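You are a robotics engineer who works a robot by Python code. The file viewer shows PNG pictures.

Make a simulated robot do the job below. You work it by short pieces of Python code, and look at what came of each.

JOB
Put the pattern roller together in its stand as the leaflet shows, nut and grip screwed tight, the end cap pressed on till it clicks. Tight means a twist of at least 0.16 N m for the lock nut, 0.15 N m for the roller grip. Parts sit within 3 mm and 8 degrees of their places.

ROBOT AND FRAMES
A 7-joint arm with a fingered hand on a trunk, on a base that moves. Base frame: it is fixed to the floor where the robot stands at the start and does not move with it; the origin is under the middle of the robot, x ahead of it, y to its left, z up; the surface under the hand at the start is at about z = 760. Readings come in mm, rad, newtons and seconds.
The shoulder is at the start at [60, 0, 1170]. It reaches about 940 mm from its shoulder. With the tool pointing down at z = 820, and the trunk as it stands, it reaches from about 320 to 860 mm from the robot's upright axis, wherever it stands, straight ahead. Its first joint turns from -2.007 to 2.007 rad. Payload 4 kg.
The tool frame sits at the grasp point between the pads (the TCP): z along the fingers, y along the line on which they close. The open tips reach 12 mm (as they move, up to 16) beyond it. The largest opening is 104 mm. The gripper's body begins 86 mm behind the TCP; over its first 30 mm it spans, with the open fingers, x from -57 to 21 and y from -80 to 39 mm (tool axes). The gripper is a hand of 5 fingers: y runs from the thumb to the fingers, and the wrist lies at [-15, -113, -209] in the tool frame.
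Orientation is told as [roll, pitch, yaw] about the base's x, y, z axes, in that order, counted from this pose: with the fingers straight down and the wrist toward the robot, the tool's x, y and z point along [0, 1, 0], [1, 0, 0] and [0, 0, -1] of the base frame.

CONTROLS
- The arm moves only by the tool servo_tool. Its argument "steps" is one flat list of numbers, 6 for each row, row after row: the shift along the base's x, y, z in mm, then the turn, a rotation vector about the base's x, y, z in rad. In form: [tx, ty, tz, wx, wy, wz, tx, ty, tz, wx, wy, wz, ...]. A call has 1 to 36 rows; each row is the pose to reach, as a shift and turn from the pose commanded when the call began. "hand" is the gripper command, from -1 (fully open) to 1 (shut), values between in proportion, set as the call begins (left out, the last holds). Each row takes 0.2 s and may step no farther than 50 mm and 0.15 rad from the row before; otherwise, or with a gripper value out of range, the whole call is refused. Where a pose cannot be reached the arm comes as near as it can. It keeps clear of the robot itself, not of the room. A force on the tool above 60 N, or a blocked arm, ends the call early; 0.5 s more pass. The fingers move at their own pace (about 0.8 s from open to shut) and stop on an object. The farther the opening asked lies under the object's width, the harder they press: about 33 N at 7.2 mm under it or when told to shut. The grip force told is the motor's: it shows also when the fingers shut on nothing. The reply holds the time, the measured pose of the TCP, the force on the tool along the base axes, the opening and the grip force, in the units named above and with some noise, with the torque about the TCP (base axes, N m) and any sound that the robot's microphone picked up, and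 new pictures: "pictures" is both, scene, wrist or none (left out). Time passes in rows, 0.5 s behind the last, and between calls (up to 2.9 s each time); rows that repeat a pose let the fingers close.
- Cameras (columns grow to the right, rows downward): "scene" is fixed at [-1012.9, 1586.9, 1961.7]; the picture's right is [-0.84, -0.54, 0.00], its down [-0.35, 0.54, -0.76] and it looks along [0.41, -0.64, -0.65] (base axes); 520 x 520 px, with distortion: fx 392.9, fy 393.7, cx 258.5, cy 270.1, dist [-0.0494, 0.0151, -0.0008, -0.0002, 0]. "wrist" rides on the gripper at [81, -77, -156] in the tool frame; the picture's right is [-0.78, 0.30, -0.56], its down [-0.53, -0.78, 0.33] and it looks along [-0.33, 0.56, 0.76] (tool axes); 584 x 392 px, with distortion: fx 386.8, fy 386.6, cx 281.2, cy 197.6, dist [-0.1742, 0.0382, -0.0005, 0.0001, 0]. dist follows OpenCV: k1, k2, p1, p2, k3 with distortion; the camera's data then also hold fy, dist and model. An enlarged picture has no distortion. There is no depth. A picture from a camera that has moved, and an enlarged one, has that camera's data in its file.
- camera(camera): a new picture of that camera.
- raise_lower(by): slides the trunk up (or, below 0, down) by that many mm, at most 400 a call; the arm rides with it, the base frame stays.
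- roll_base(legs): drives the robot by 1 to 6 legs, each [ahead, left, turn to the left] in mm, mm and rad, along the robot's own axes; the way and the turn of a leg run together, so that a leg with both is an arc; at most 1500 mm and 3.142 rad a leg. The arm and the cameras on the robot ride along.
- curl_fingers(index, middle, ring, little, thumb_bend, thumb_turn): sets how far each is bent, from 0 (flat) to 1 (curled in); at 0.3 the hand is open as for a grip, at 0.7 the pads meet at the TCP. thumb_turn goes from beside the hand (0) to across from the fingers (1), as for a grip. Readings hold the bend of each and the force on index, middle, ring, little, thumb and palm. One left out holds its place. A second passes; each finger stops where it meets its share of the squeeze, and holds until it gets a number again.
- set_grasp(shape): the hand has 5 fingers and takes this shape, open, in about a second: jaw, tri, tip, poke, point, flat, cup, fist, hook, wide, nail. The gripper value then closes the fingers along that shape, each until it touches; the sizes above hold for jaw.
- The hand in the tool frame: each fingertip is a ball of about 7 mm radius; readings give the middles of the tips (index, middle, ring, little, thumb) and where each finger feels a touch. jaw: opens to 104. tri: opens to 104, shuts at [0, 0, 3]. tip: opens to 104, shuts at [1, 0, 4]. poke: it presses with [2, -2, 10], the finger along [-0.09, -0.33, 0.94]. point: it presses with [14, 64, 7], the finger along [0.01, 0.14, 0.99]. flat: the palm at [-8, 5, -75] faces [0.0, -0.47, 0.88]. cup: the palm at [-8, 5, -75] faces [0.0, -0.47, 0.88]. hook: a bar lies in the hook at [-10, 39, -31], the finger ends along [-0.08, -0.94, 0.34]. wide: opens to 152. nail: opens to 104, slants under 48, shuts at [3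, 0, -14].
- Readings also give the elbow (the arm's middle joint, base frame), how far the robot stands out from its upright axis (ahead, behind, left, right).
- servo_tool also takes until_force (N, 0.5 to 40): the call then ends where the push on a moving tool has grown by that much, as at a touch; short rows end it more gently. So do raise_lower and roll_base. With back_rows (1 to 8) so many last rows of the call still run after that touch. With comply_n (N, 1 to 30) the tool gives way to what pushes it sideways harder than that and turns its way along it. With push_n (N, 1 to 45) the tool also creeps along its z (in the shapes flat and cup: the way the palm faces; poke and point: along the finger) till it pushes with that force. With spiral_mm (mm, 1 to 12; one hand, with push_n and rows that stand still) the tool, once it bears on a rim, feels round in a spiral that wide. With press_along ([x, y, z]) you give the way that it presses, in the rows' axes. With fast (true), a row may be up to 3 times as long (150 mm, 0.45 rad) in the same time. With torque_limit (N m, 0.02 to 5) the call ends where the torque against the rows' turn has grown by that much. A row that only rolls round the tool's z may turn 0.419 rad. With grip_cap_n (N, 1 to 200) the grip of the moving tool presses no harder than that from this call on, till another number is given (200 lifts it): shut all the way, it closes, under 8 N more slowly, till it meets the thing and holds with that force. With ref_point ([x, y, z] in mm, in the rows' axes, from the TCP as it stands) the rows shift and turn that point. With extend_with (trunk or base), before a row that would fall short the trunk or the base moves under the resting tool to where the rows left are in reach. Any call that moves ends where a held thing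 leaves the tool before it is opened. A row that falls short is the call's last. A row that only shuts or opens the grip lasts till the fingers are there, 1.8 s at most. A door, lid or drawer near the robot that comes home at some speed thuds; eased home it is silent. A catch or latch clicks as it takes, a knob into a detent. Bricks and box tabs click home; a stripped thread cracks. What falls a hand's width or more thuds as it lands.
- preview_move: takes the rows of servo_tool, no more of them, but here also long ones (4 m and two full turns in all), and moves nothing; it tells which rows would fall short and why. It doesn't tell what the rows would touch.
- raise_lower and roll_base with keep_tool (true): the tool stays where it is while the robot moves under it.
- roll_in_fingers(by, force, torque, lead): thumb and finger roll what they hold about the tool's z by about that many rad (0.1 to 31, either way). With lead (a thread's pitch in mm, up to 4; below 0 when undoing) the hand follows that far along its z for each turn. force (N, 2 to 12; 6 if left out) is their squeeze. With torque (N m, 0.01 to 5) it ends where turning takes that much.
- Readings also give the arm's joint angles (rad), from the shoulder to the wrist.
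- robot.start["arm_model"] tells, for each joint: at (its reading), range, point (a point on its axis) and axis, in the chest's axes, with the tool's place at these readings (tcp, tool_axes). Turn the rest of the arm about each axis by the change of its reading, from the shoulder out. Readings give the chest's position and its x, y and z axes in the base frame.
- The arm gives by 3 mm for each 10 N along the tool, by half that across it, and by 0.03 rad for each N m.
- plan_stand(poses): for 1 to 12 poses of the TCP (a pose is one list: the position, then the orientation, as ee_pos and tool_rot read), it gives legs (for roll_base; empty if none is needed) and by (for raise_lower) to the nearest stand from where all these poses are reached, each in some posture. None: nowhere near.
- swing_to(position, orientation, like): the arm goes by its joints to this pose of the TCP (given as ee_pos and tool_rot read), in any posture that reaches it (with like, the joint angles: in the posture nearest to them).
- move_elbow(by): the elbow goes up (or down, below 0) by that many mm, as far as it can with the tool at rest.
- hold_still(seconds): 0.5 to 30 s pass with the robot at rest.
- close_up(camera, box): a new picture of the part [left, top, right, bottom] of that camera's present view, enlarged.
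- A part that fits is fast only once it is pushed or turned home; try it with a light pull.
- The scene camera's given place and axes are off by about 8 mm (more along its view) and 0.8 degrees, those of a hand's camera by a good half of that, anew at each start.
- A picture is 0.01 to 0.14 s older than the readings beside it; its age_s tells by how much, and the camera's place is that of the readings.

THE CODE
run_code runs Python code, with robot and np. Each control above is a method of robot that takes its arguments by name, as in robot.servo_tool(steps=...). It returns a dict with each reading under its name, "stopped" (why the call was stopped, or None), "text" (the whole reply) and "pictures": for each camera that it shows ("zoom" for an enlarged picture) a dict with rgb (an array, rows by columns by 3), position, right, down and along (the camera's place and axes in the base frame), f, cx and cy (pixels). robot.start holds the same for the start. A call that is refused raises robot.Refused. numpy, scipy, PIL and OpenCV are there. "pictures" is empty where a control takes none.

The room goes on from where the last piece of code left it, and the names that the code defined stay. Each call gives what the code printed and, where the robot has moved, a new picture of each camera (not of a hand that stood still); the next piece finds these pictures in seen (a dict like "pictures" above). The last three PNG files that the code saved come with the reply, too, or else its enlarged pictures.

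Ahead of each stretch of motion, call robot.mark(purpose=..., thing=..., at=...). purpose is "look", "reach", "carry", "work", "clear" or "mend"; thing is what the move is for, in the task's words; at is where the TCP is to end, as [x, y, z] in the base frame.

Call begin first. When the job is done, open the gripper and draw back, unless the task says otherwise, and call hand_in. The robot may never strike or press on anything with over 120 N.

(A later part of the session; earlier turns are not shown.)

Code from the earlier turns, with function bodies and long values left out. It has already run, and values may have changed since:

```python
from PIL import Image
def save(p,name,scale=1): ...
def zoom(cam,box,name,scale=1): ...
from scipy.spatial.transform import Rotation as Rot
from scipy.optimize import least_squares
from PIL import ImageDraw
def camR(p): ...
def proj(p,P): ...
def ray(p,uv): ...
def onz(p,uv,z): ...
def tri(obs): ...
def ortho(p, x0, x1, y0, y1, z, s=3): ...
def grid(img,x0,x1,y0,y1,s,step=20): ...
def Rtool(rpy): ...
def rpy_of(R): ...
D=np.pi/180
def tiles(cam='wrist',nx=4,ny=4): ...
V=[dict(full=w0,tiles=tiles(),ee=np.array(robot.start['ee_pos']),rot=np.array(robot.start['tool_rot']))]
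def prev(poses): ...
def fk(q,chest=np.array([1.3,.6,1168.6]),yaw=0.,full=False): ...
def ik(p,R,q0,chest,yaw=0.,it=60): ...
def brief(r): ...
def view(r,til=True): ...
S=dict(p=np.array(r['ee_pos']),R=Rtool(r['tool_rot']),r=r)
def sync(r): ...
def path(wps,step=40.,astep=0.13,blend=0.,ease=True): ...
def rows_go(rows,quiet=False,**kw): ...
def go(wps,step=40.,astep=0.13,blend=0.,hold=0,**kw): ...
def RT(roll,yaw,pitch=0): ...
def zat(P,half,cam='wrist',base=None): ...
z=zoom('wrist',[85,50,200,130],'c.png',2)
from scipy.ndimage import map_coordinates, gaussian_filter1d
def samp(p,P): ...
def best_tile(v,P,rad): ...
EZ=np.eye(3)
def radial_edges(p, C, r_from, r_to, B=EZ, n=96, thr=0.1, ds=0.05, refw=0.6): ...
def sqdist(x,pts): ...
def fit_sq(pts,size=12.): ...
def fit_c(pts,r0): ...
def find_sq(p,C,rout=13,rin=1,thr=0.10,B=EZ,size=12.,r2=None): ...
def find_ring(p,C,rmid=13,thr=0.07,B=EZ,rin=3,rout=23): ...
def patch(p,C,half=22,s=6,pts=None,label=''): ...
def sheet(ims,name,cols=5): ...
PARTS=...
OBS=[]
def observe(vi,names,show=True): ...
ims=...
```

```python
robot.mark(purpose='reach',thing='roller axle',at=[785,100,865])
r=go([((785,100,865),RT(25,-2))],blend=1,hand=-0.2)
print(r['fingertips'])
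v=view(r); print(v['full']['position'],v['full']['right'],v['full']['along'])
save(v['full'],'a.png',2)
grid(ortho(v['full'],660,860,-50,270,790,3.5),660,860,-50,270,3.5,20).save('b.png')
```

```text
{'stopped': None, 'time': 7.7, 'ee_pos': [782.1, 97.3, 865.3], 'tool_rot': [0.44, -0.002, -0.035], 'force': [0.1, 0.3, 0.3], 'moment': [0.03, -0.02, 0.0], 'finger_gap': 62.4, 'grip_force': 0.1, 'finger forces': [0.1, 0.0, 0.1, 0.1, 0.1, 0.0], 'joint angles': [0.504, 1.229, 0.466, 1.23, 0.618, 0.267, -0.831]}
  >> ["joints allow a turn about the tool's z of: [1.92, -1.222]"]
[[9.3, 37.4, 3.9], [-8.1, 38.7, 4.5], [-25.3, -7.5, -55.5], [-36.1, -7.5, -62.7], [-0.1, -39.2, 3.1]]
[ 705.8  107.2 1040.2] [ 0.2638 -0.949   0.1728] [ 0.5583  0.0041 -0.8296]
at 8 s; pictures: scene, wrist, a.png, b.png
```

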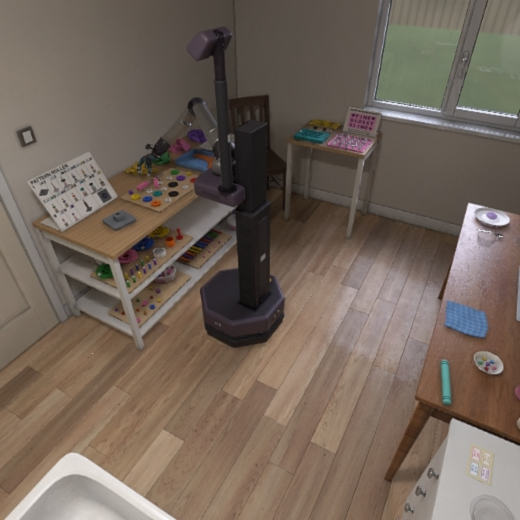

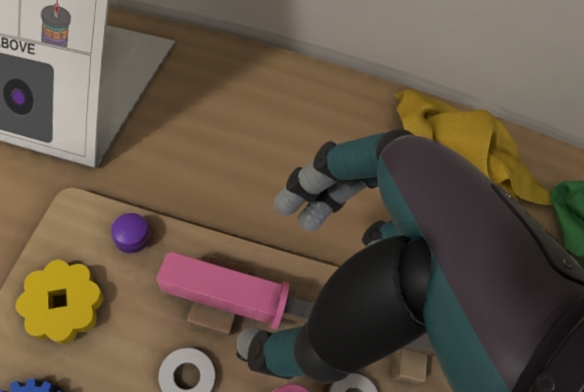

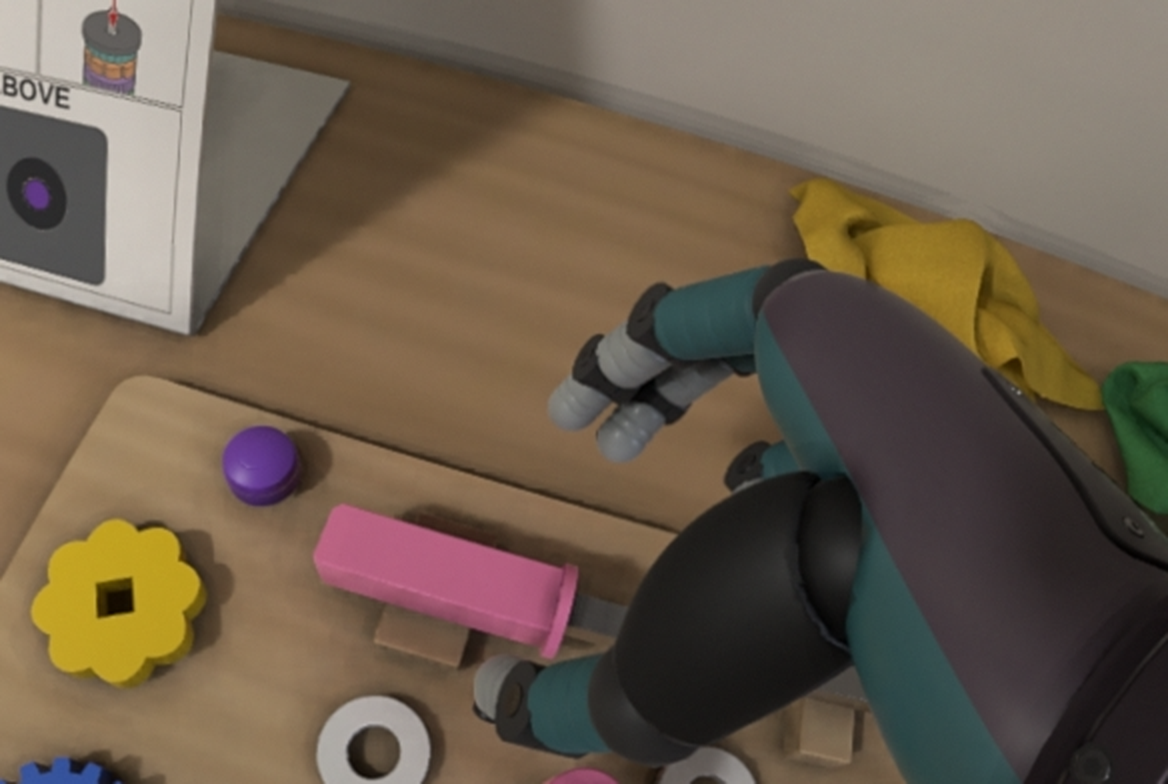

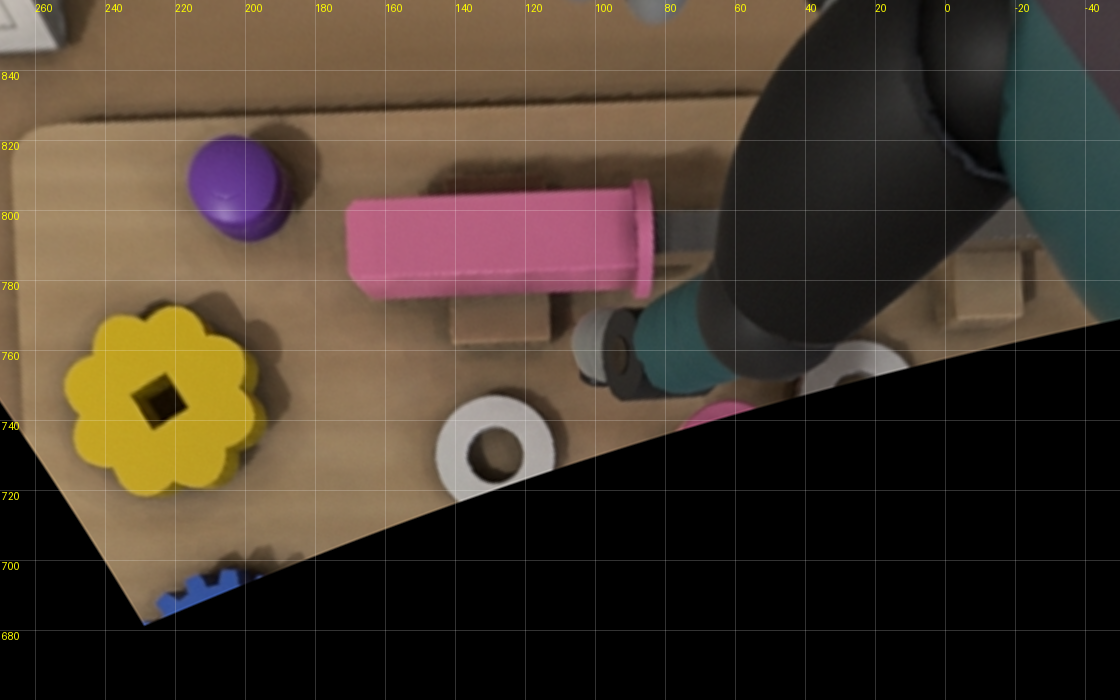

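```python
ims=observe(3,['yellow','w1'])
zh=zat((792,128,790),36);V[3]['tiles'].append(zh);save(zh,'b.png',2)
def onb(R):
    u,s,vt=np.linalg.svd(R);return u@vt
Rc=onb(sum(Rtool(v['rot']).T@camR(v['full']) for v in V))
tcs=np.array([(onb(camR(v['full']))@Rc.T).T@(v['full']['position']-v['ee']) for v in V]);print(Rc.T,tcs)
tc=np.array([81,-77,-156.])
MOUNT=np.zeros(6)
def corr(p,m=None):
    m=MOUNT if m is None else m
    q=dict(p.get('raw',p));q['raw']=p.get('raw',p);R=onb(camR(q))
    q['position']=np.array(q['position'])+R@m[:3];R=R@Rot.from_rotvec(m[3:]).as_matrix()
    q['right'],q['down'],q['along']=R.T;return q
def toolpose(p):
    p=p.get('raw',p);R=onb(camR(p))@Rc.T;return np.array(p['position'])-R@tc,R
def ba(extra=None,vsig=0.15,show=True):
    names=sorted(set(o['n'] for o in OBS));nv=len(V)
    def unpack(x): return x[:6],{n:x[6+3*i:9+3*i] for i,n in enumerate(names)},x[6+3*len(names):].reshape(nv,3)
    def res(x,det=False):
        m,X,dv=unpack(x);out=[];rows=[]
        for o in OBS:
            p=corr(o['p'],m);p['position']=p['position']+dv[o['v']];d=ray(p,o['uv']);e=np.cross(d,X[o['n']]-p['position']);out+=list(e/0.1);rows.append((o['v'],o['n'],round(np.linalg.norm(e),2)))
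        wz=[X[n][2] for n in names if n in('yellow','blue','teal','orange','purple','green','red')];out+=list((np.array(wz)-np.mean(wz))/0.1)
        wz=[X[n][2] for n in names if n[0]=='w'];out+=list((np.array(wz)-np.mean(wz))/0.1)
        for n in names: out.append((X[n][2]-PARTS[n][2])/20)
        out+=list(m[:3]/3)+list(m[3:]/0.006)+list(dv.ravel()/vsig)
        if extra: out+=list(extra(m))
        return rows if det else np.array(out)
    x0=np.r_[MOUNT,np.concatenate([PARTS[n] for n in names]),np.zeros(3*nv)]
    s=least_squares(res,x0,loss='soft_l1',f_scale=2,x_scale='jac');m,X,dv=unpack(s.x)
    sd=np.sqrt(np.diag(np.linalg.inv(s.jac.T@s.jac)))
    if show:
        print('mount',np.round(m[:3],2),np.round(m[3:]/D,3),'sd',np.round(sd[:3],2),np.round(sd[3:6]/D,3),'cost',s.cost);print(res(s.x,True));print('dv',np.round(dv,2).tolist())
        print({n:np.round(X[n],2).tolist() for n in names})
    return m,X
m,X=ba()
zf=zoom('wrist',[250,150,370,240],'c.png',2); zt=zoom('wrist',[215,310,305,385],'a.png',2)
```

```text
3 yellow [746.97 229.32 779.  ] {'yaw': 32.4, 'size': np.float64(12.69), 'n': np.int64(96)}
w1 not in view
[[-0.7766563   0.29636316 -0.55585418]
 [-0.53452248 -0.77695594  0.33260365]
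 [-0.33330274  0.55543528  0.76184049]] [[  80.56707315  -77.4910705  -155.07572575]
 [  81.23820481  -77.27422188 -153.8041245 ]
 [  79.95356403  -76.89453223 -155.90525492]
 [  81.21795076  -76.09181038 -155.31706561]]
mount [-0.77 -1.74  0.2 ] [-0.393  0.229 -0.297] sd [1.27 2.47 1.76] [0.091 0.13  0.081] cost 14.169141231254091
[(0, 'yellow', np.float64(0.07)), (0, 'blue', np.float64(0.04)), (0, 'teal', np.float64(0.1)), (0, 'orange', np.float64(0.15)), (0, 'blk1', np.float64(0.0)), (0, 'blk2', np.float64(0.0)), (0, 'w1', np.float64(0.02)), (0, 'w2', np.float64(0.0)), (0, 'w3', np.float64(0.0)), (0, 'w4', np.float64(0.0)), (0, 'w5', np.float64(0.0)), (1, 'yellow', np.float64(0.12)), (1, 'blue', np.float64(0.04)), (1, 'teal', np.float64(0.09)), (1, 'orange', np.float64(0.15)), (1, 'purple', np.float64(0.0)), (1, 'w1', np.float64(0.02)), (2, 'yellow', np.float64(0.09)), (2, 'teal', np.float64(0.08)), (2, 'socket', np.float64(0.0)), (3, 'yellow', np.float64(0.09))]
dv [[0.42, -0.14, -0.0], [-0.34, 0.16, -0.01], [0.15, 0.08, 0.08], [-0.18, -0.1, -0.07]]
{'blk1': [578.74, 75.25, 775.0], 'blk2': [664.03, -12.9, 775.0], 'blue': [667.39, 207.84, 779.5], 'orange': [585.45, 219.22, 779.5], 'purple': [678.57, -103.0, 779.49], 'socket': [643.69, 447.09, 810.0], 'teal': [662.81, 127.38, 779.47], 'w1': [731.2, 127.98, 774.3], 'w2': [673.8, 59.68, 774.3], 'w3': [556.11, 148.84, 774.3], 'w4': [748.43, 16.38, 774.3], 'w5': [747.13, -66.36, 774.3], 'yellow': [746.35, 227.94, 779.49]}
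at 8 s; pictures: b.png, c.png, a.png
```

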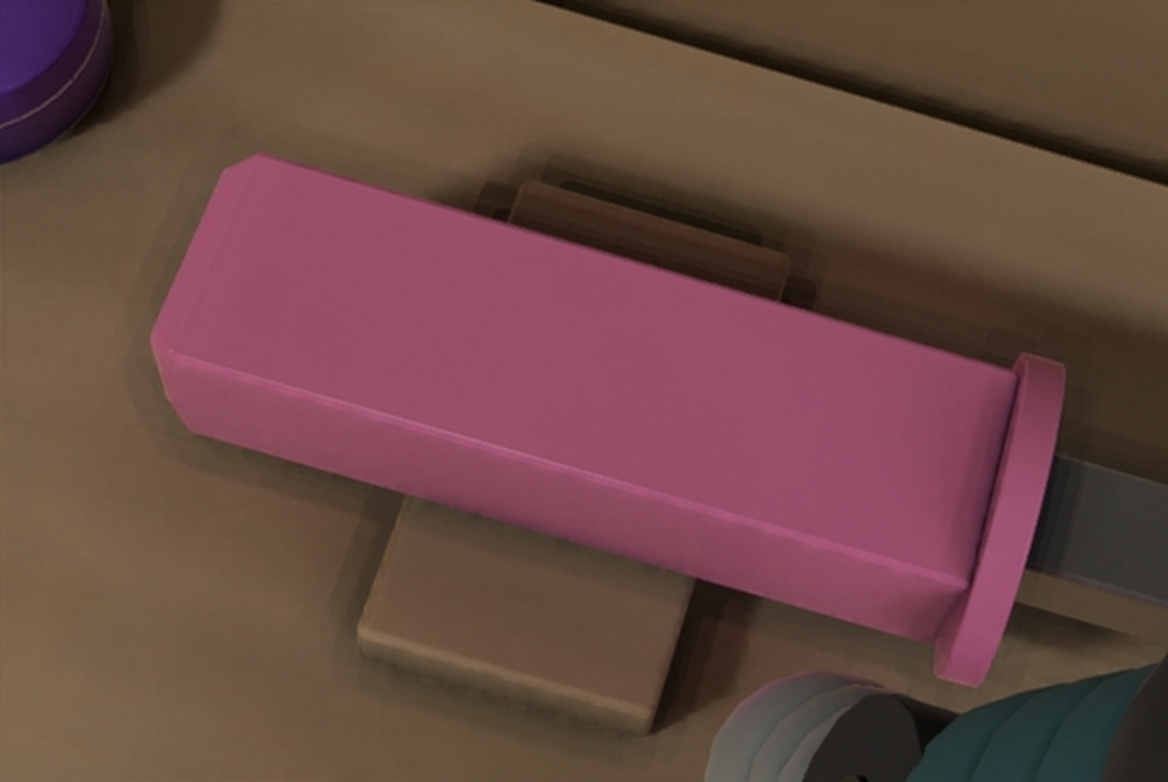

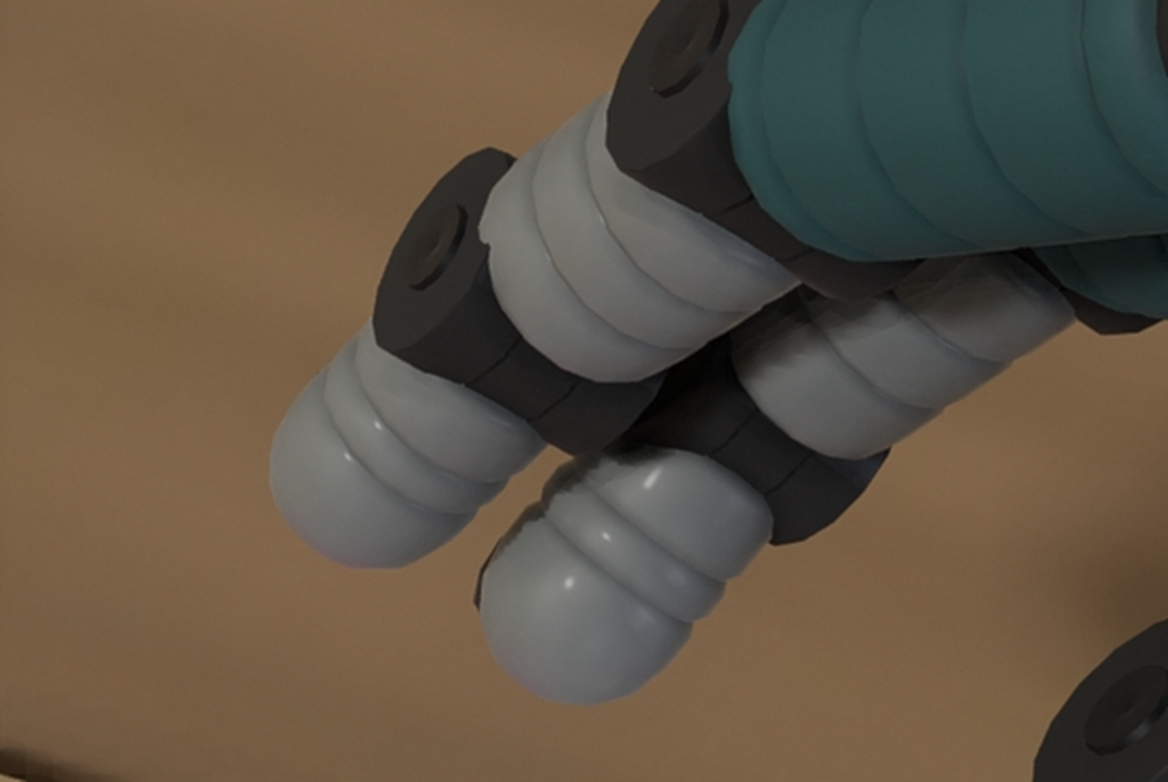

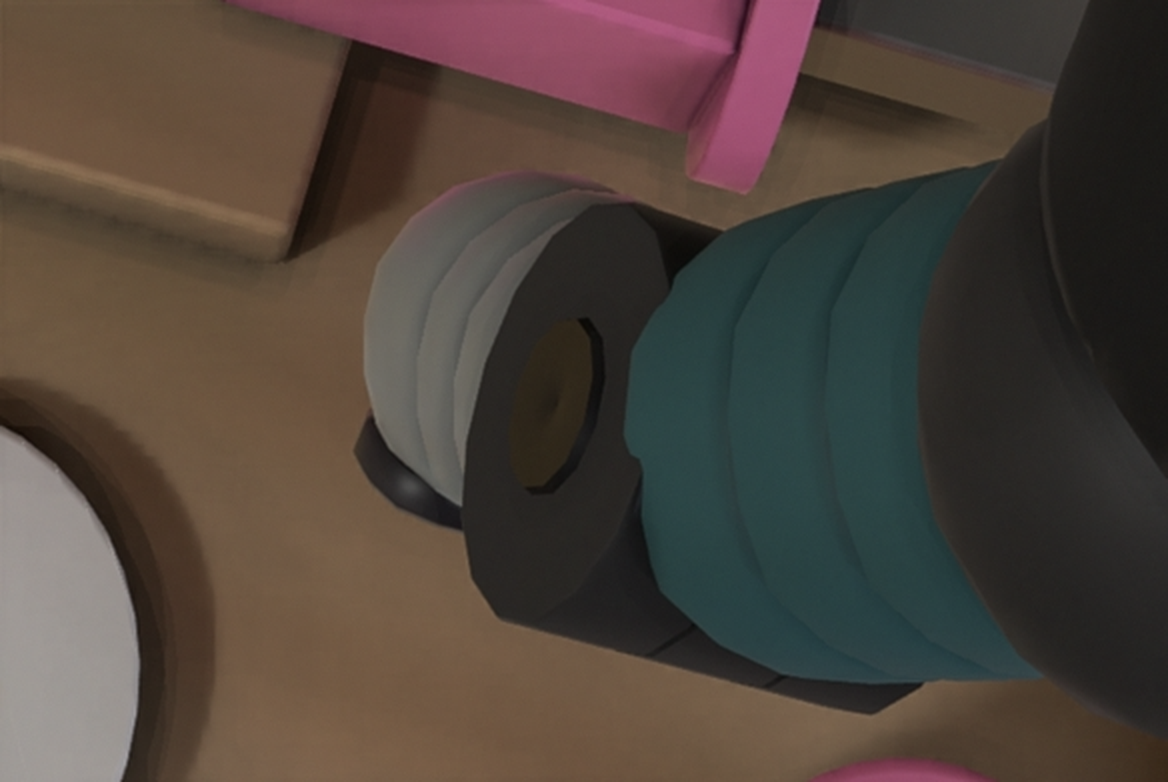

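```python
def circ3(pts):
    pts=np.array(pts,float);A=np.c_[2*pts,np.ones(len(pts))];s=np.linalg.lstsq(A,(pts**2).sum(1),rcond=None)[0];return s[:2],np.sqrt(s[2]+s[:2]@s[:2])
ci,ri=circ3([(288,408),(272,450),(272,490),(295,535),(345,565),(400,566),(445,543)]);cm,rm=circ3([(481,590),(483,635),(505,675),(545,699),(600,703),(645,688),(680,655)])
tips3=V[3]['tips'];Pt,Rt=toolpose(zf)
TIPOBS=[(zf,ci/2-.25,Pt+Rt@tips3[0]),(zf,cm/2-.25,Pt+Rt@tips3[1])]
for p,uv,P in TIPOBS: print(uv,proj(p,P),proj(corr(p,m),P),np.linalg.norm(P-p['position']))
print(ri/2/zf['f']*np.linalg.norm(TIPOBS[0][2]-zf['position']),rm/2/zf['f']*np.linalg.norm(TIPOBS[1][2]-zf['position']))
def extra(m):
    out=[]
    for p,uv,P in TIPOBS:
        q=corr(p,m);out+=list(np.cross(ray(q,uv),P-q['position'])/0.4)
    return out
m,X=ba(extra);MOUNT=m.copy()
for n in X: PARTS[n]=X[n]
ims=[]
for z in (792,797):
  for vi in (0,1,3):
    p=corr(best_tile(V[vi],(790,126,795),50) if vi!=3 else zh)
    ims.append(grid(ortho(p,765,815,70,180,z,5),765,815,70,180,5,10))
sheet([ims[i] for i in (0,3,1,4,2,5)],'a.png',2)
```

```text
[186.71270268 232.82357926] [171.75722385 227.64939558] [171.08475438 230.22378016] 209.27555996819123
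[292.49604618 299.69056588] [275.77387024 292.19103799] [274.58576013 294.85489228] 216.9920505456363
6.545814784857164 7.003865682913506
mount [-2.73 -1.7   0.29] [-0.268  0.228 -0.243] sd [0.56 0.37 0.6 ] [0.072 0.127 0.079] cost 16.91476010484265
[(0, 'yellow', np.float64(0.07)), (0, 'blue', np.float64(0.03)), (0, 'teal', np.float64(0.11)), (0, 'orange', np.float64(0.17)), (0, 'blk1', np.float64(0.0)), (0, 'blk2', np.float64(0.0)), (0, 'w1', np.float64(0.04)), (0, 'w2', np.float64(0.0)), (0, 'w3', np.float64(0.0)), (0, 'w4', np.float64(0.0)), (0, 'w5', np.float64(0.0)), (1, 'yellow', np.float64(0.21)), (1, 'blue', np.float64(0.04)), (1, 'teal', np.float64(0.15)), (1, 'orange', np.float64(0.16)), (1, 'purple', np.float64(0.0)), (1, 'w1', np.float64(0.04)), (2, 'yellow', np.float64(0.08)), (2, 'teal', np.float64(0.1)), (2, 'socket', np.float64(0.0)), (3, 'yellow', np.float64(0.09))]
dv [[0.53, -0.05, -0.01], [-0.28, 0.1, 0.08], [0.08, 0.08, 0.0], [-0.15, -0.14, -0.08]]
{'blk1': [578.78, 77.69, 775.0], 'blk2': [663.9, -10.2, 775.0], 'blue': [667.48, 209.94, 779.11], 'orange': [585.61, 221.28, 779.11], 'purple': [678.65, -100.01, 779.11], 'socket': [643.81, 449.3, 810.0], 'teal': [662.88, 129.6, 779.08], 'w1': [731.3, 130.19, 773.89], 'w2': [673.89, 61.98, 773.89], 'w3': [556.29, 150.99, 773.89], 'w4': [748.52, 18.74, 773.89], 'w5': [747.18, -63.84, 773.89], 'yellow': [746.5, 230.06, 779.13]}
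at 8 s; pictures: a.png
```

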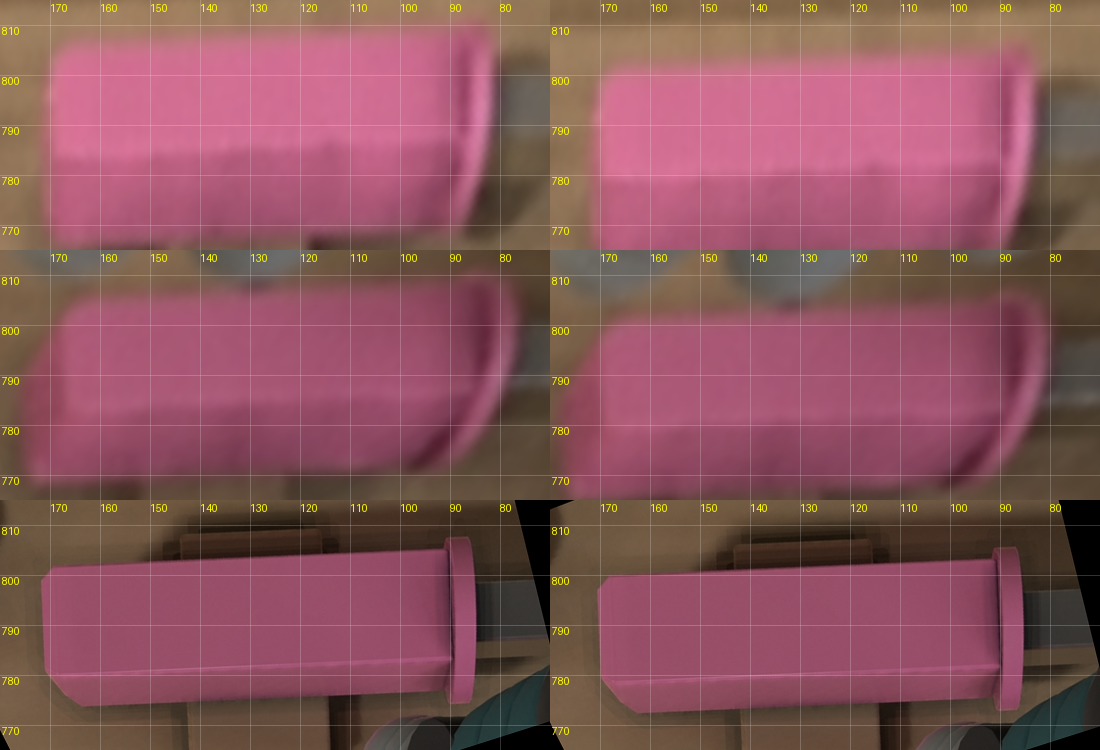

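```python
ims=[]
for vi,z in ((0,768),(0,828),(3,828)):
    p=corr(best_tile(V[vi],(730,67,z),20) or V[vi]['full'])
    ims.append(grid(ortho(p,690,770,30,110,z,4.5),690,770,30,110,4.5,10))
sheet(ims,'a.png',3)
z=zat((760,100,850),110,'scene');save(z,'b.png',2)
```

```text
at 8 s; pictures: a.png, b.png
```

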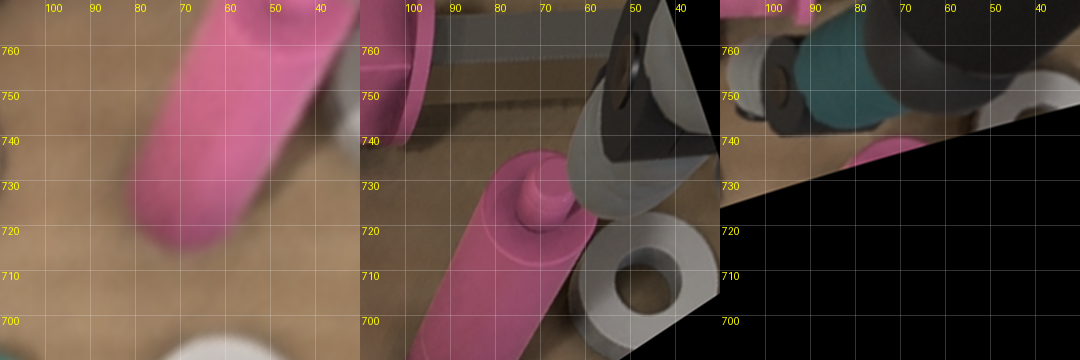

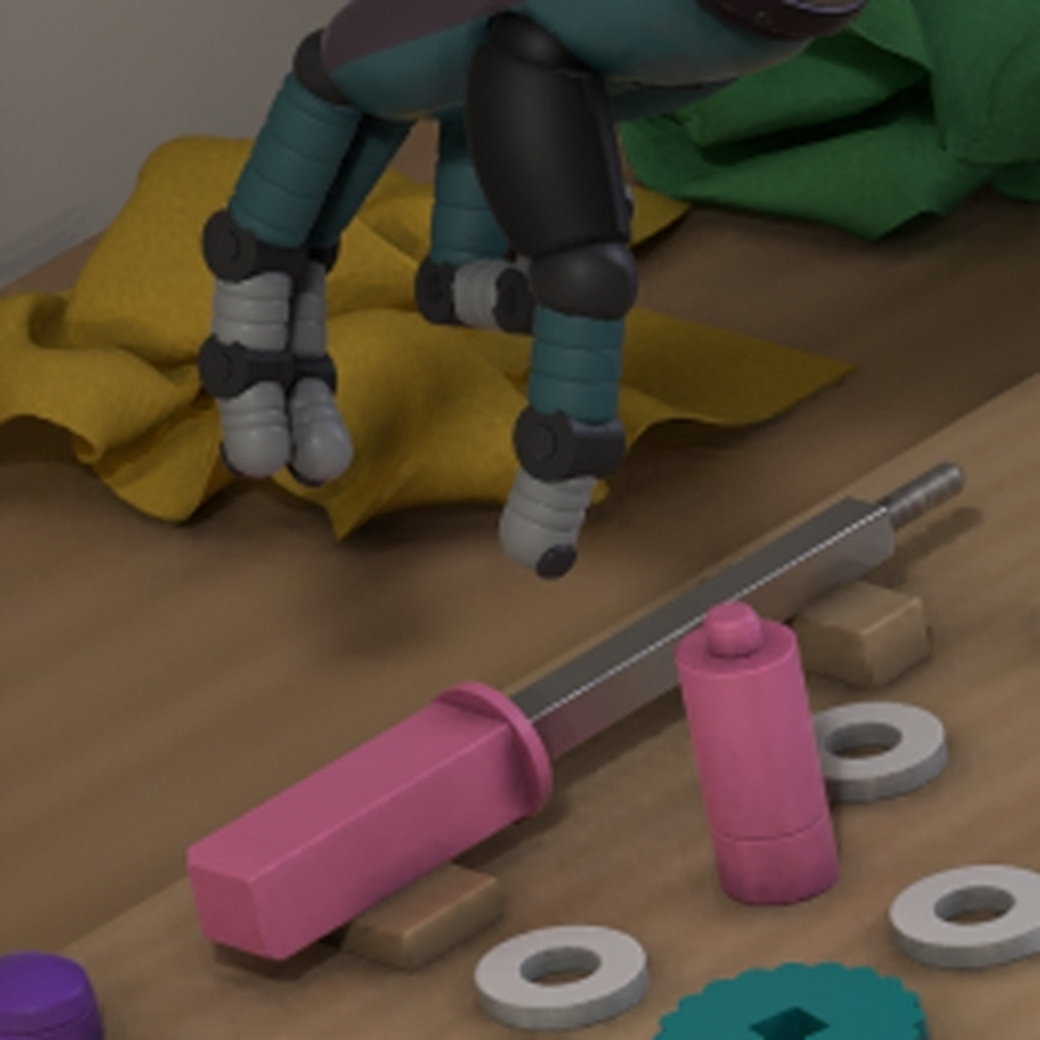

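```python
wf=corr(V[3]['full']);Pt,Rt=toolpose(wf);zs_=z
# correct the scene zoom by the known fingertips
offs=[np.array(uv)/2-proj(zs_,Pt+Rt@tips3[i]) for i,uv in ((0,(254,443)),(1,(321,450)),(4,(541,536)))];print(offs)
off=np.mean(offs,0)
J={}
for n,a,b in (('IP',(570,443),(530/2,705/2)),('MCP',(585,275),(655/2,690/2)),('ringPIP',(452,292),(762/2,478/2)),('idxPIP',(252,245),(675/2,325/2)),('idxDIP',(248,368),(603/2,370/2))):
    P,e=tri([(zs_,np.array(a)/2-off),(wf,b)]);J[n]=Rt.T@(P-Pt);print(n,np.round(J[n],1),np.round(e,1))
G=np.array([790.9,110.5,792.5]);RG=RT(25,2.2)
for n in ('IP','MCP'): print(n,G+RG@J[n])
print(Pt,S['p'],rpy_of(Rt)/D,rpy_of(S['R'])/D)
```

```text
[array([-19.10922172,  17.49031816]), array([-14.09640399,  18.10158892]), array([-15.49608554,  17.86296776])]
IP [  3.9 -45.  -18.1] [2. 2.]
MCP [  2.8 -41.7 -53.1] [1.2 1.2]
ringPIP [-26.7  24.8 -34.6] [0.2 0.2]
idxPIP [ 10.8  46.  -36.5] [0.7 0.7]
idxDIP [ 11.8  41.8 -11.2] [0.1 0.1]
IP [746.08907848 104.64147626 810.52225017]
MCP [749.95829151  89.004216   841.8276246 ]
[783.02572824  97.75699181 864.77760549] [785. 100. 865.] [25.21715956 -0.16376221 -1.94477646] [25.  0. -2.]
at 8 s; pictures: none, as the robot has not moved
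```

```python
def wpic(): return corr(robot.camera(camera='wrist')['pictures']['wrist'])
def sync(r=None):
    S['p'],S['R']=toolpose(wpic())
def where():
    P,R=toolpose(wpic());print('tool',np.round(P,2),np.round(rpy_of(R)/D,2));return P,R
sync()
robot.mark(purpose='reach',thing='roller axle',at=list(G))
r=go([(G+[0,0,35],RG,30),(G,RG,15)],blend=1,hand=0.13)
where();print(r['fingertips'])
z=corr(zat(G,45));save(z,'a.png',2)
z=zat((770,100,820),80,'scene');save(z,'b.png',1.5)
```

```text
{'stopped': None, 'time': 9.2, 'ee_pos': [791.1, 111.6, 793.7], 'tool_rot': [0.437, 0.008, 0.035], 'force': [0.1, 0.0, -0.4], 'moment': [-0.03, -0.02, 0.0], 'finger_gap': 44.5, 'grip_force': 0.1, 'finger forces': [0.0, 0.0, 0.0, 0.1, 0.0, 0.0], 'joint angles': [0.457, 1.422, 0.463, 1.054, 0.614, 0.307, -0.925]}
  >> ["joints allow a turn about the tool's z of: [1.745, -0.873]"]
tool [790.41 111.54 793.41] [24.95  0.36  1.93]
[[8.8, 28.3, 4.2], [-9.4, 29.3, 3.1], [-25.3, -7.5, -55.5], [-36.1, -7.5, -62.7], [0.6, -30.9, 2.5]]
at 9 s; pictures: scene, wrist, a.png, b.png
```

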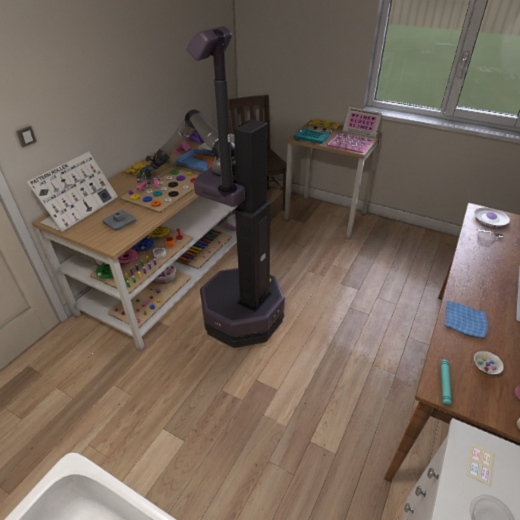

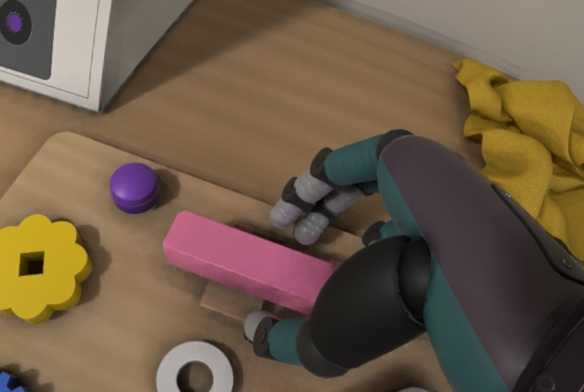

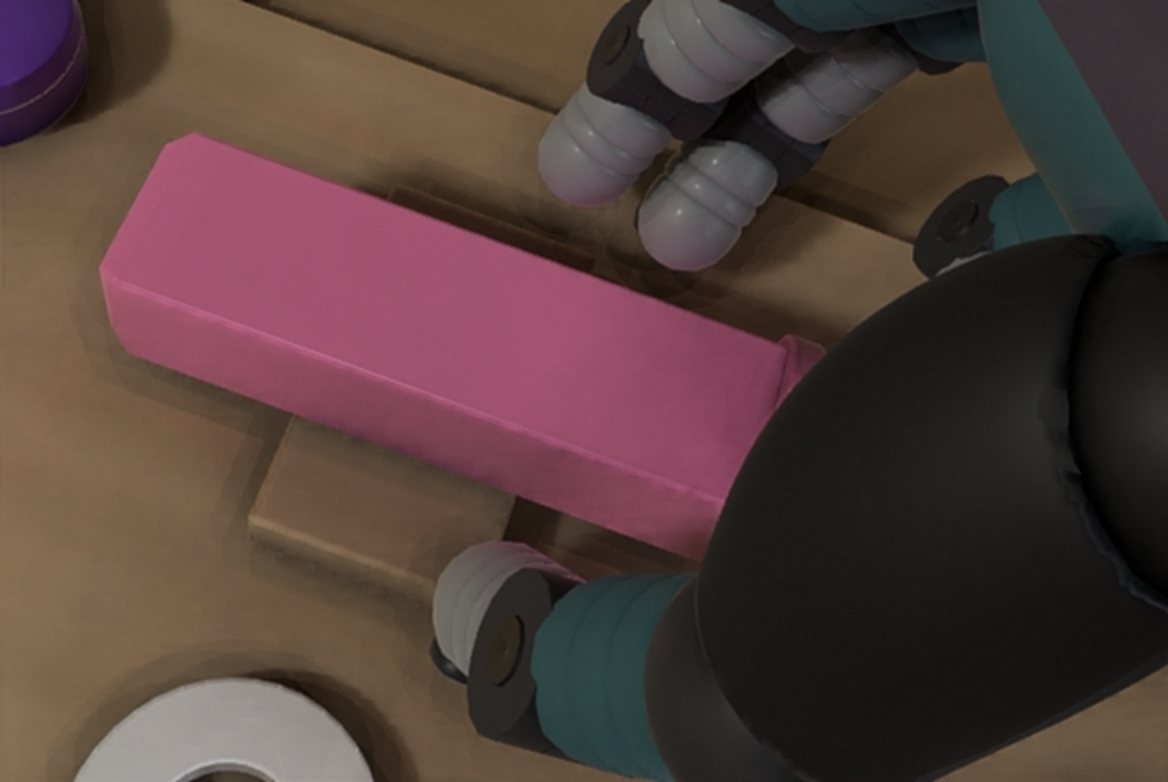

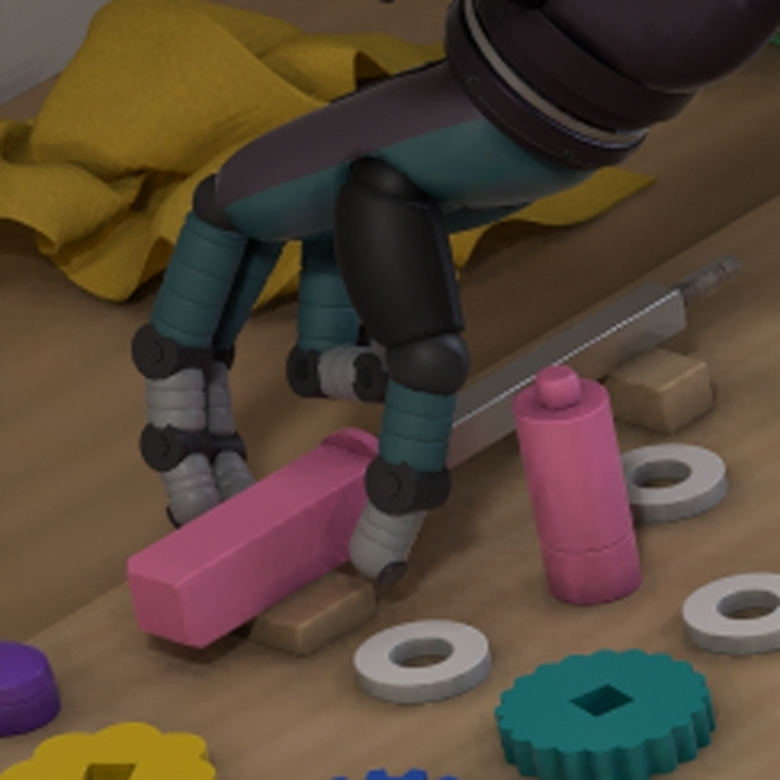

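```python
v=view(r,til=False); v['tiles']=[zat(PARTS['yellow'],18),z_ if False else zat(PARTS['w1'],26),zat((808,205,785),18)]
zh4=zat((790,128,795),40)
observe(4,['yellow','w1'])
sync()
r=go([(G,RG)],hold=3,hand=1,grip_cap_n=30)
where();print(r['fingertips'])
zh5=zat((790,128,795),40);save(zh5,'a.png',2)
sheet([grid(ortho(corr(p),770,810,80,180,799.3,8),770,810,80,180,8,10) for p in (zh,zh4,zh5)],'b.png',1)
```

```text
4 yellow [746.01 228.89 779.13] {'yaw': 32.3, 'size': np.float64(12.75), 'n': np.int64(96)}
w1 not in view
{'stopped': None, 'time': 10.6, 'ee_pos': [790.1, 111.0, 791.0], 'tool_rot': [0.436, -0.002, 0.043], 'force': [0.5, 0.4, 0.5], 'moment': [-0.01, 0.0, 0.01], 'finger_gap': 22.5, 'grip_force': 0.2, 'finger forces': [0.4, 0.1, 0.0, 0.1, 0.1, 0.1], 'joint angles': [0.466, 1.431, 0.475, 1.049, 0.607, 0.307, -0.942]}
  >> ['mean force: [-0.28, -0.03, -0.1]', 'touch: [[9.1, 5.9, 4.1], -, -, -, -]', "joints allow a turn about the tool's z of: [1.745, -0.873]"]
tool [790.75 111.3  790.5 ] [24.87  0.    2.44]
[[9.0, 12.0, 4.6], [-8.9, 13.2, 4.3], [-25.3, -7.5, -55.5], [-36.1, -7.5, -62.7], [0.5, -26.3, 2.8]]
at 11 s; pictures: scene, wrist, a.png, b.png
```

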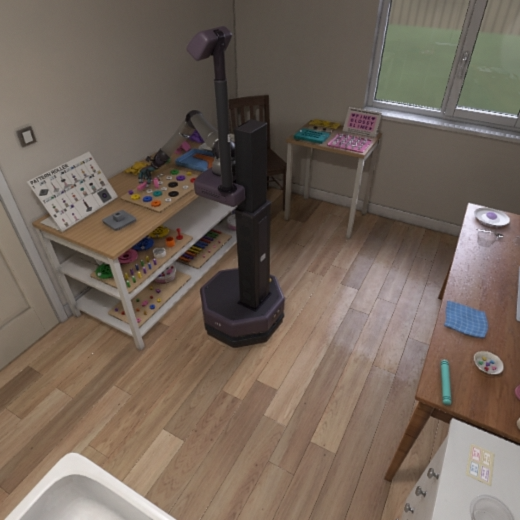

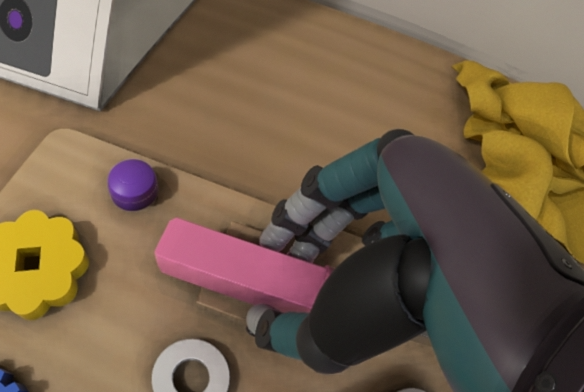

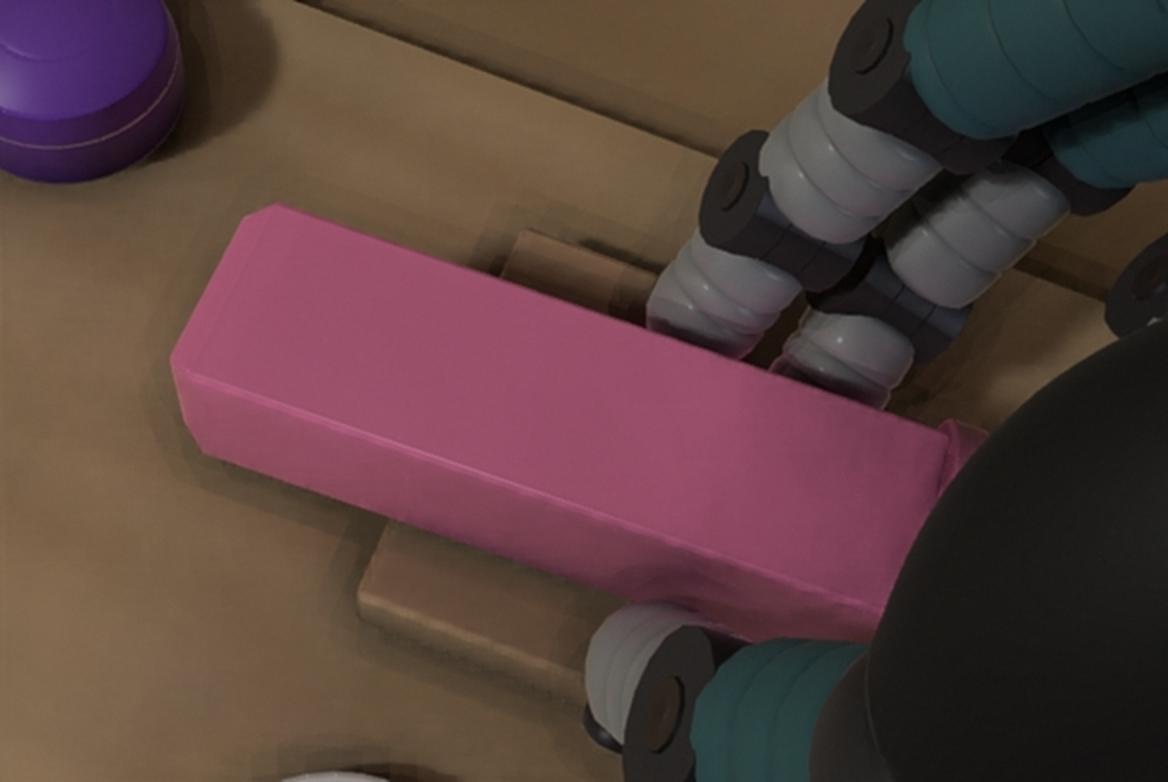

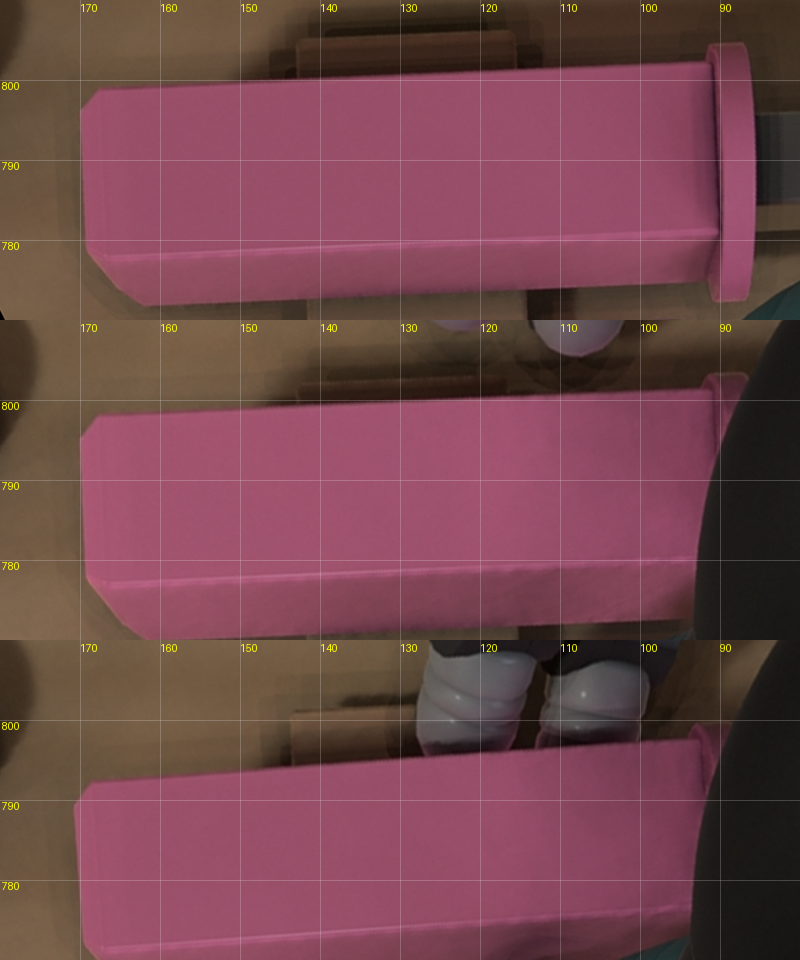

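```python
r=robot.hold_still(seconds=0.8);print(r['text'])
where()
zh5=zat((785,128,795),40);save(zh5,'a.png',2)
sheet([grid(ortho(corr(p),760,810,80,180,799.3,8),760,810,80,180,8,10) for p in (zh5,)],'b.png',1)
```

```text
time: 11.7
ee_pos: [789.2, 109.0, 791.6]
tool_rot: [0.436, 0.001, 0.045]
force: [-2.1, -0.7, 1.8]
mean force: [-3.96, -0.52, 0.51]
moment: [-0.02, 0.02, 0.04]
finger_gap: 10.7
grip_force: 29.8
shape: tri
bend: [0.7, 0.7, 0.99, 1.0, 0.57, 1.0]
finger forces: [14.0, 12.6, 0.0, 0.1, 29.2, 0.0]
fingertips: [[8.2, 7.8, 2.6], [-7.4, 6.4, 2.8], [-23.6, -6.9, -62.2], [-36.1, -7.0, -67.7], [0.9, -22.7, 2.6]]
touch: [[9.1, 2.9, 3.4], [-8.4, 2.3, 2.9], -, -, [1.3, -19.8, 3.9]]
joint angles: [0.466, 1.431, 0.475, 1.051, 0.607, 0.311, -0.942]
elbow: [429.1, -26.5, 1220.7]
trunk travel left (down, up): [-750.0, 240.0]
robot x, y, heading: [64.4, 128.2, 0.002]
stands out: [781.0, 276.0, 276.0, 276.0]
chest position: [60.7, 129.9, 1170.6]
chest axes: [[1.0, -0.0001, -0.0018], [0.0001, 1.0, 0.0002], [0.0018, -0.0002, 1.0]]
tool [790.03 109.92 791.48] [2.493e+01 1.000e-02 2.540e+00]
at 12 s; pictures: scene, wrist, a.png, b.png
```

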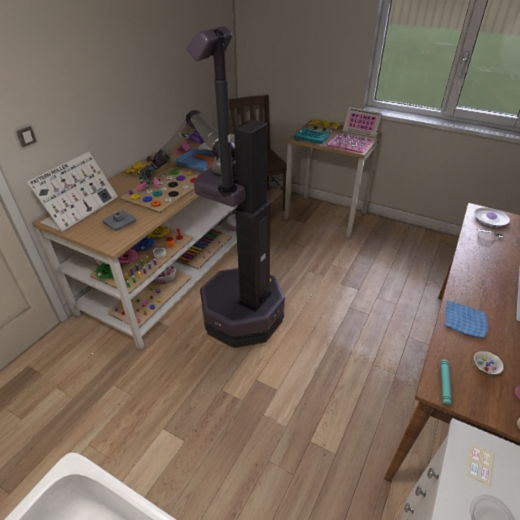

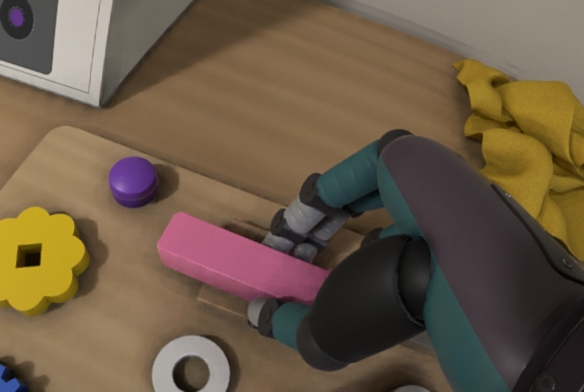

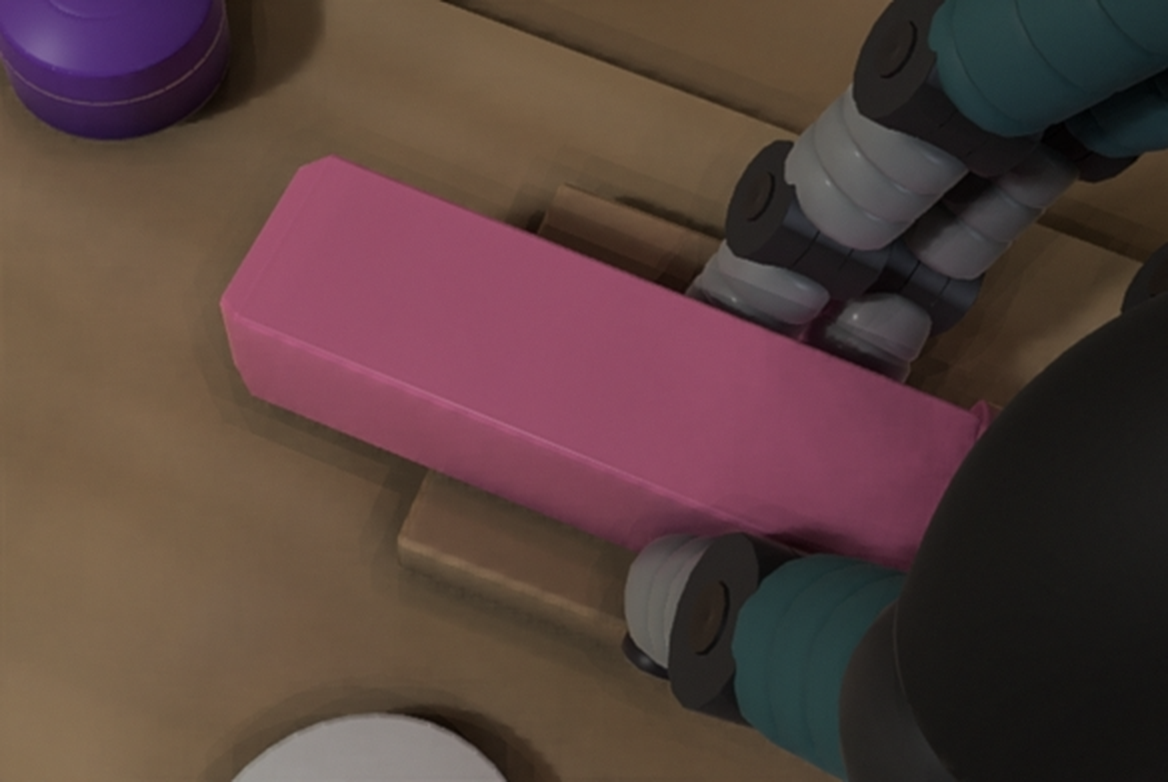

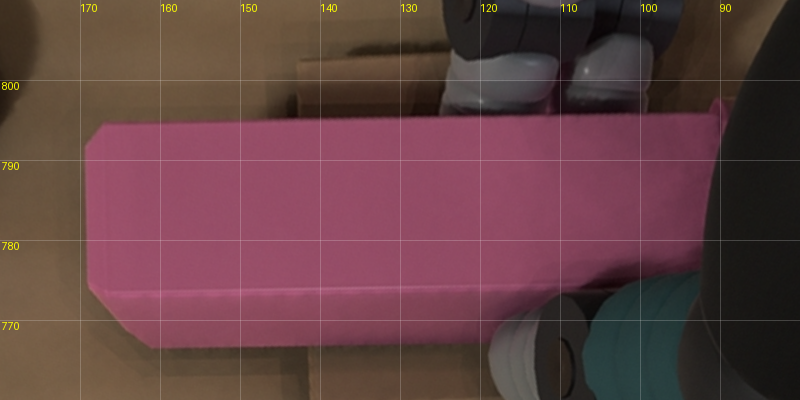

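```python
sync()
Rpl=RT(-65,82.5)
Hov=np.array([636,456,925.])
wps=[(S['p']+[0,0,30],None,18),(S['p']+[-15,15,95],None,35),(Hov,Rpl,40)]
rows=path(wps,blend=1.5);print(len(rows))
tipT=np.array([-165*np.cos(25*D),-6,-165*np.sin(25*D)]);endT=np.array([60*np.cos(25*D),-6,60*np.sin(25*D)+3])
for k in rows[::2]:
    R=Rot.from_rotvec(k[3:]).as_matrix()@S['R'];P=S['p']+k[:3];print(np.round(P),np.round(P+R@tipT),np.round(P+R@endT),np.round(P+R@tc))
pv=robot.preview_move(steps=[float(x) for x in rows.ravel()]);print(pv['text'])
if 'every row' in pv['text']:
    robot.mark(purpose='carry',thing='roller axle',at=list(Hov))
    r=rows_go(rows);where();print(r['fingertips'],r.get('touch'))
    v=view(r,til=False)
    zs6=zat(PARTS['socket'],30);v['tiles'].append(zs6);save(zs6,'a.png',2)
    zh6=zat(S['p']+[0,0,-30],45);save(zh6,'b.png',2)
    zc=zat(S['p']+[0,0,20],170,'scene');save(zc,'c.png',2)
```

```text
21
[790. 110. 797.] [791. -55. 798.] [781. 171. 795.] [713. 114. 973.]
[786. 114. 839.] [787. -51. 839.] [777. 175. 836.] [ 709.  118. 1015.]
[770. 136. 887.] [778. -28. 895.] [759. 197. 881.] [ 686.  145. 1059.]
[753. 178. 893.] [779.  19. 928.] [736. 235. 876.] [ 643.  199. 1049.]
[735. 220. 898.] [775.  73. 962.] [714. 271. 869.] [ 601.  247. 1032.]
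[717. 262. 902.] [765. 134. 995.] [695. 304. 864.] [ 562.  289. 1012.]
[700. 304. 907.] [ 749.  199. 1025.] [678. 336. 860.] [527. 323. 989.]
[682. 346. 912.] [ 725.  268. 1051.] [664. 368. 857.] [498. 351. 966.]
[664. 388. 917.] [ 695.  338. 1071.] [653. 399. 858.] [475. 374. 945.]
[647. 430. 922.] [ 659.  408. 1085.] [643. 430. 860.] [459. 393. 927.]
[636. 456. 925.] [ 635.  450. 1090.] [638. 450. 864.] [452. 403. 918.]
every row is in reach
fingertips at the last pose, as now bent (base frame): [[638.0, 464.0, 916.0], [645.0, 463.0, 931.0], [591.0, 455.0, 973.0], [592.0, 455.0, 986.0], [637.0, 433.0, 923.0]]
{'stopped': None, 'time': 17.3, 'ee_pos': [636.7, 457.0, 925.0], 'tool_rot': [-1.132, -0.002, 1.441], 'force': [0.1, -0.8, -1.7], 'moment': [0.07, -0.01, 0.0], 'finger_gap': 11.4, 'grip_force': 29.7, 'finger forces': [15.3, 13.3, 0.0, 0.0, 29.1, 0.1], 'joint angles': [-0.148, 1.119, 0.586, 1.85, 0.072, -0.962, -1.869]}
  >> ['touch: [[7.1, 4.7, 3.4], [-13.2, 3.0, 1.9], -, -, [0.8, -18.3, 3.2]]', "joints allow a turn about the tool's z of: [1.745, -4.014]"]
tool [637.95 455.52 924.7 ] [-64.96  -0.1   82.63]
[[7.1, 9.7, 3.3], [-11.4, 7.0, 2.6], [-24.8, -3.8, -66.7], [-37.1, -5.8, -70.3], [1.6, -22.6, 2.9]] [[7.1, 4.7, 3.4], [-13.2, 3.0, 1.9], None, None, [0.8, -18.3, 3.2]]
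at 17 s; pictures: scene, wrist, a.png, b.png, c.png
```

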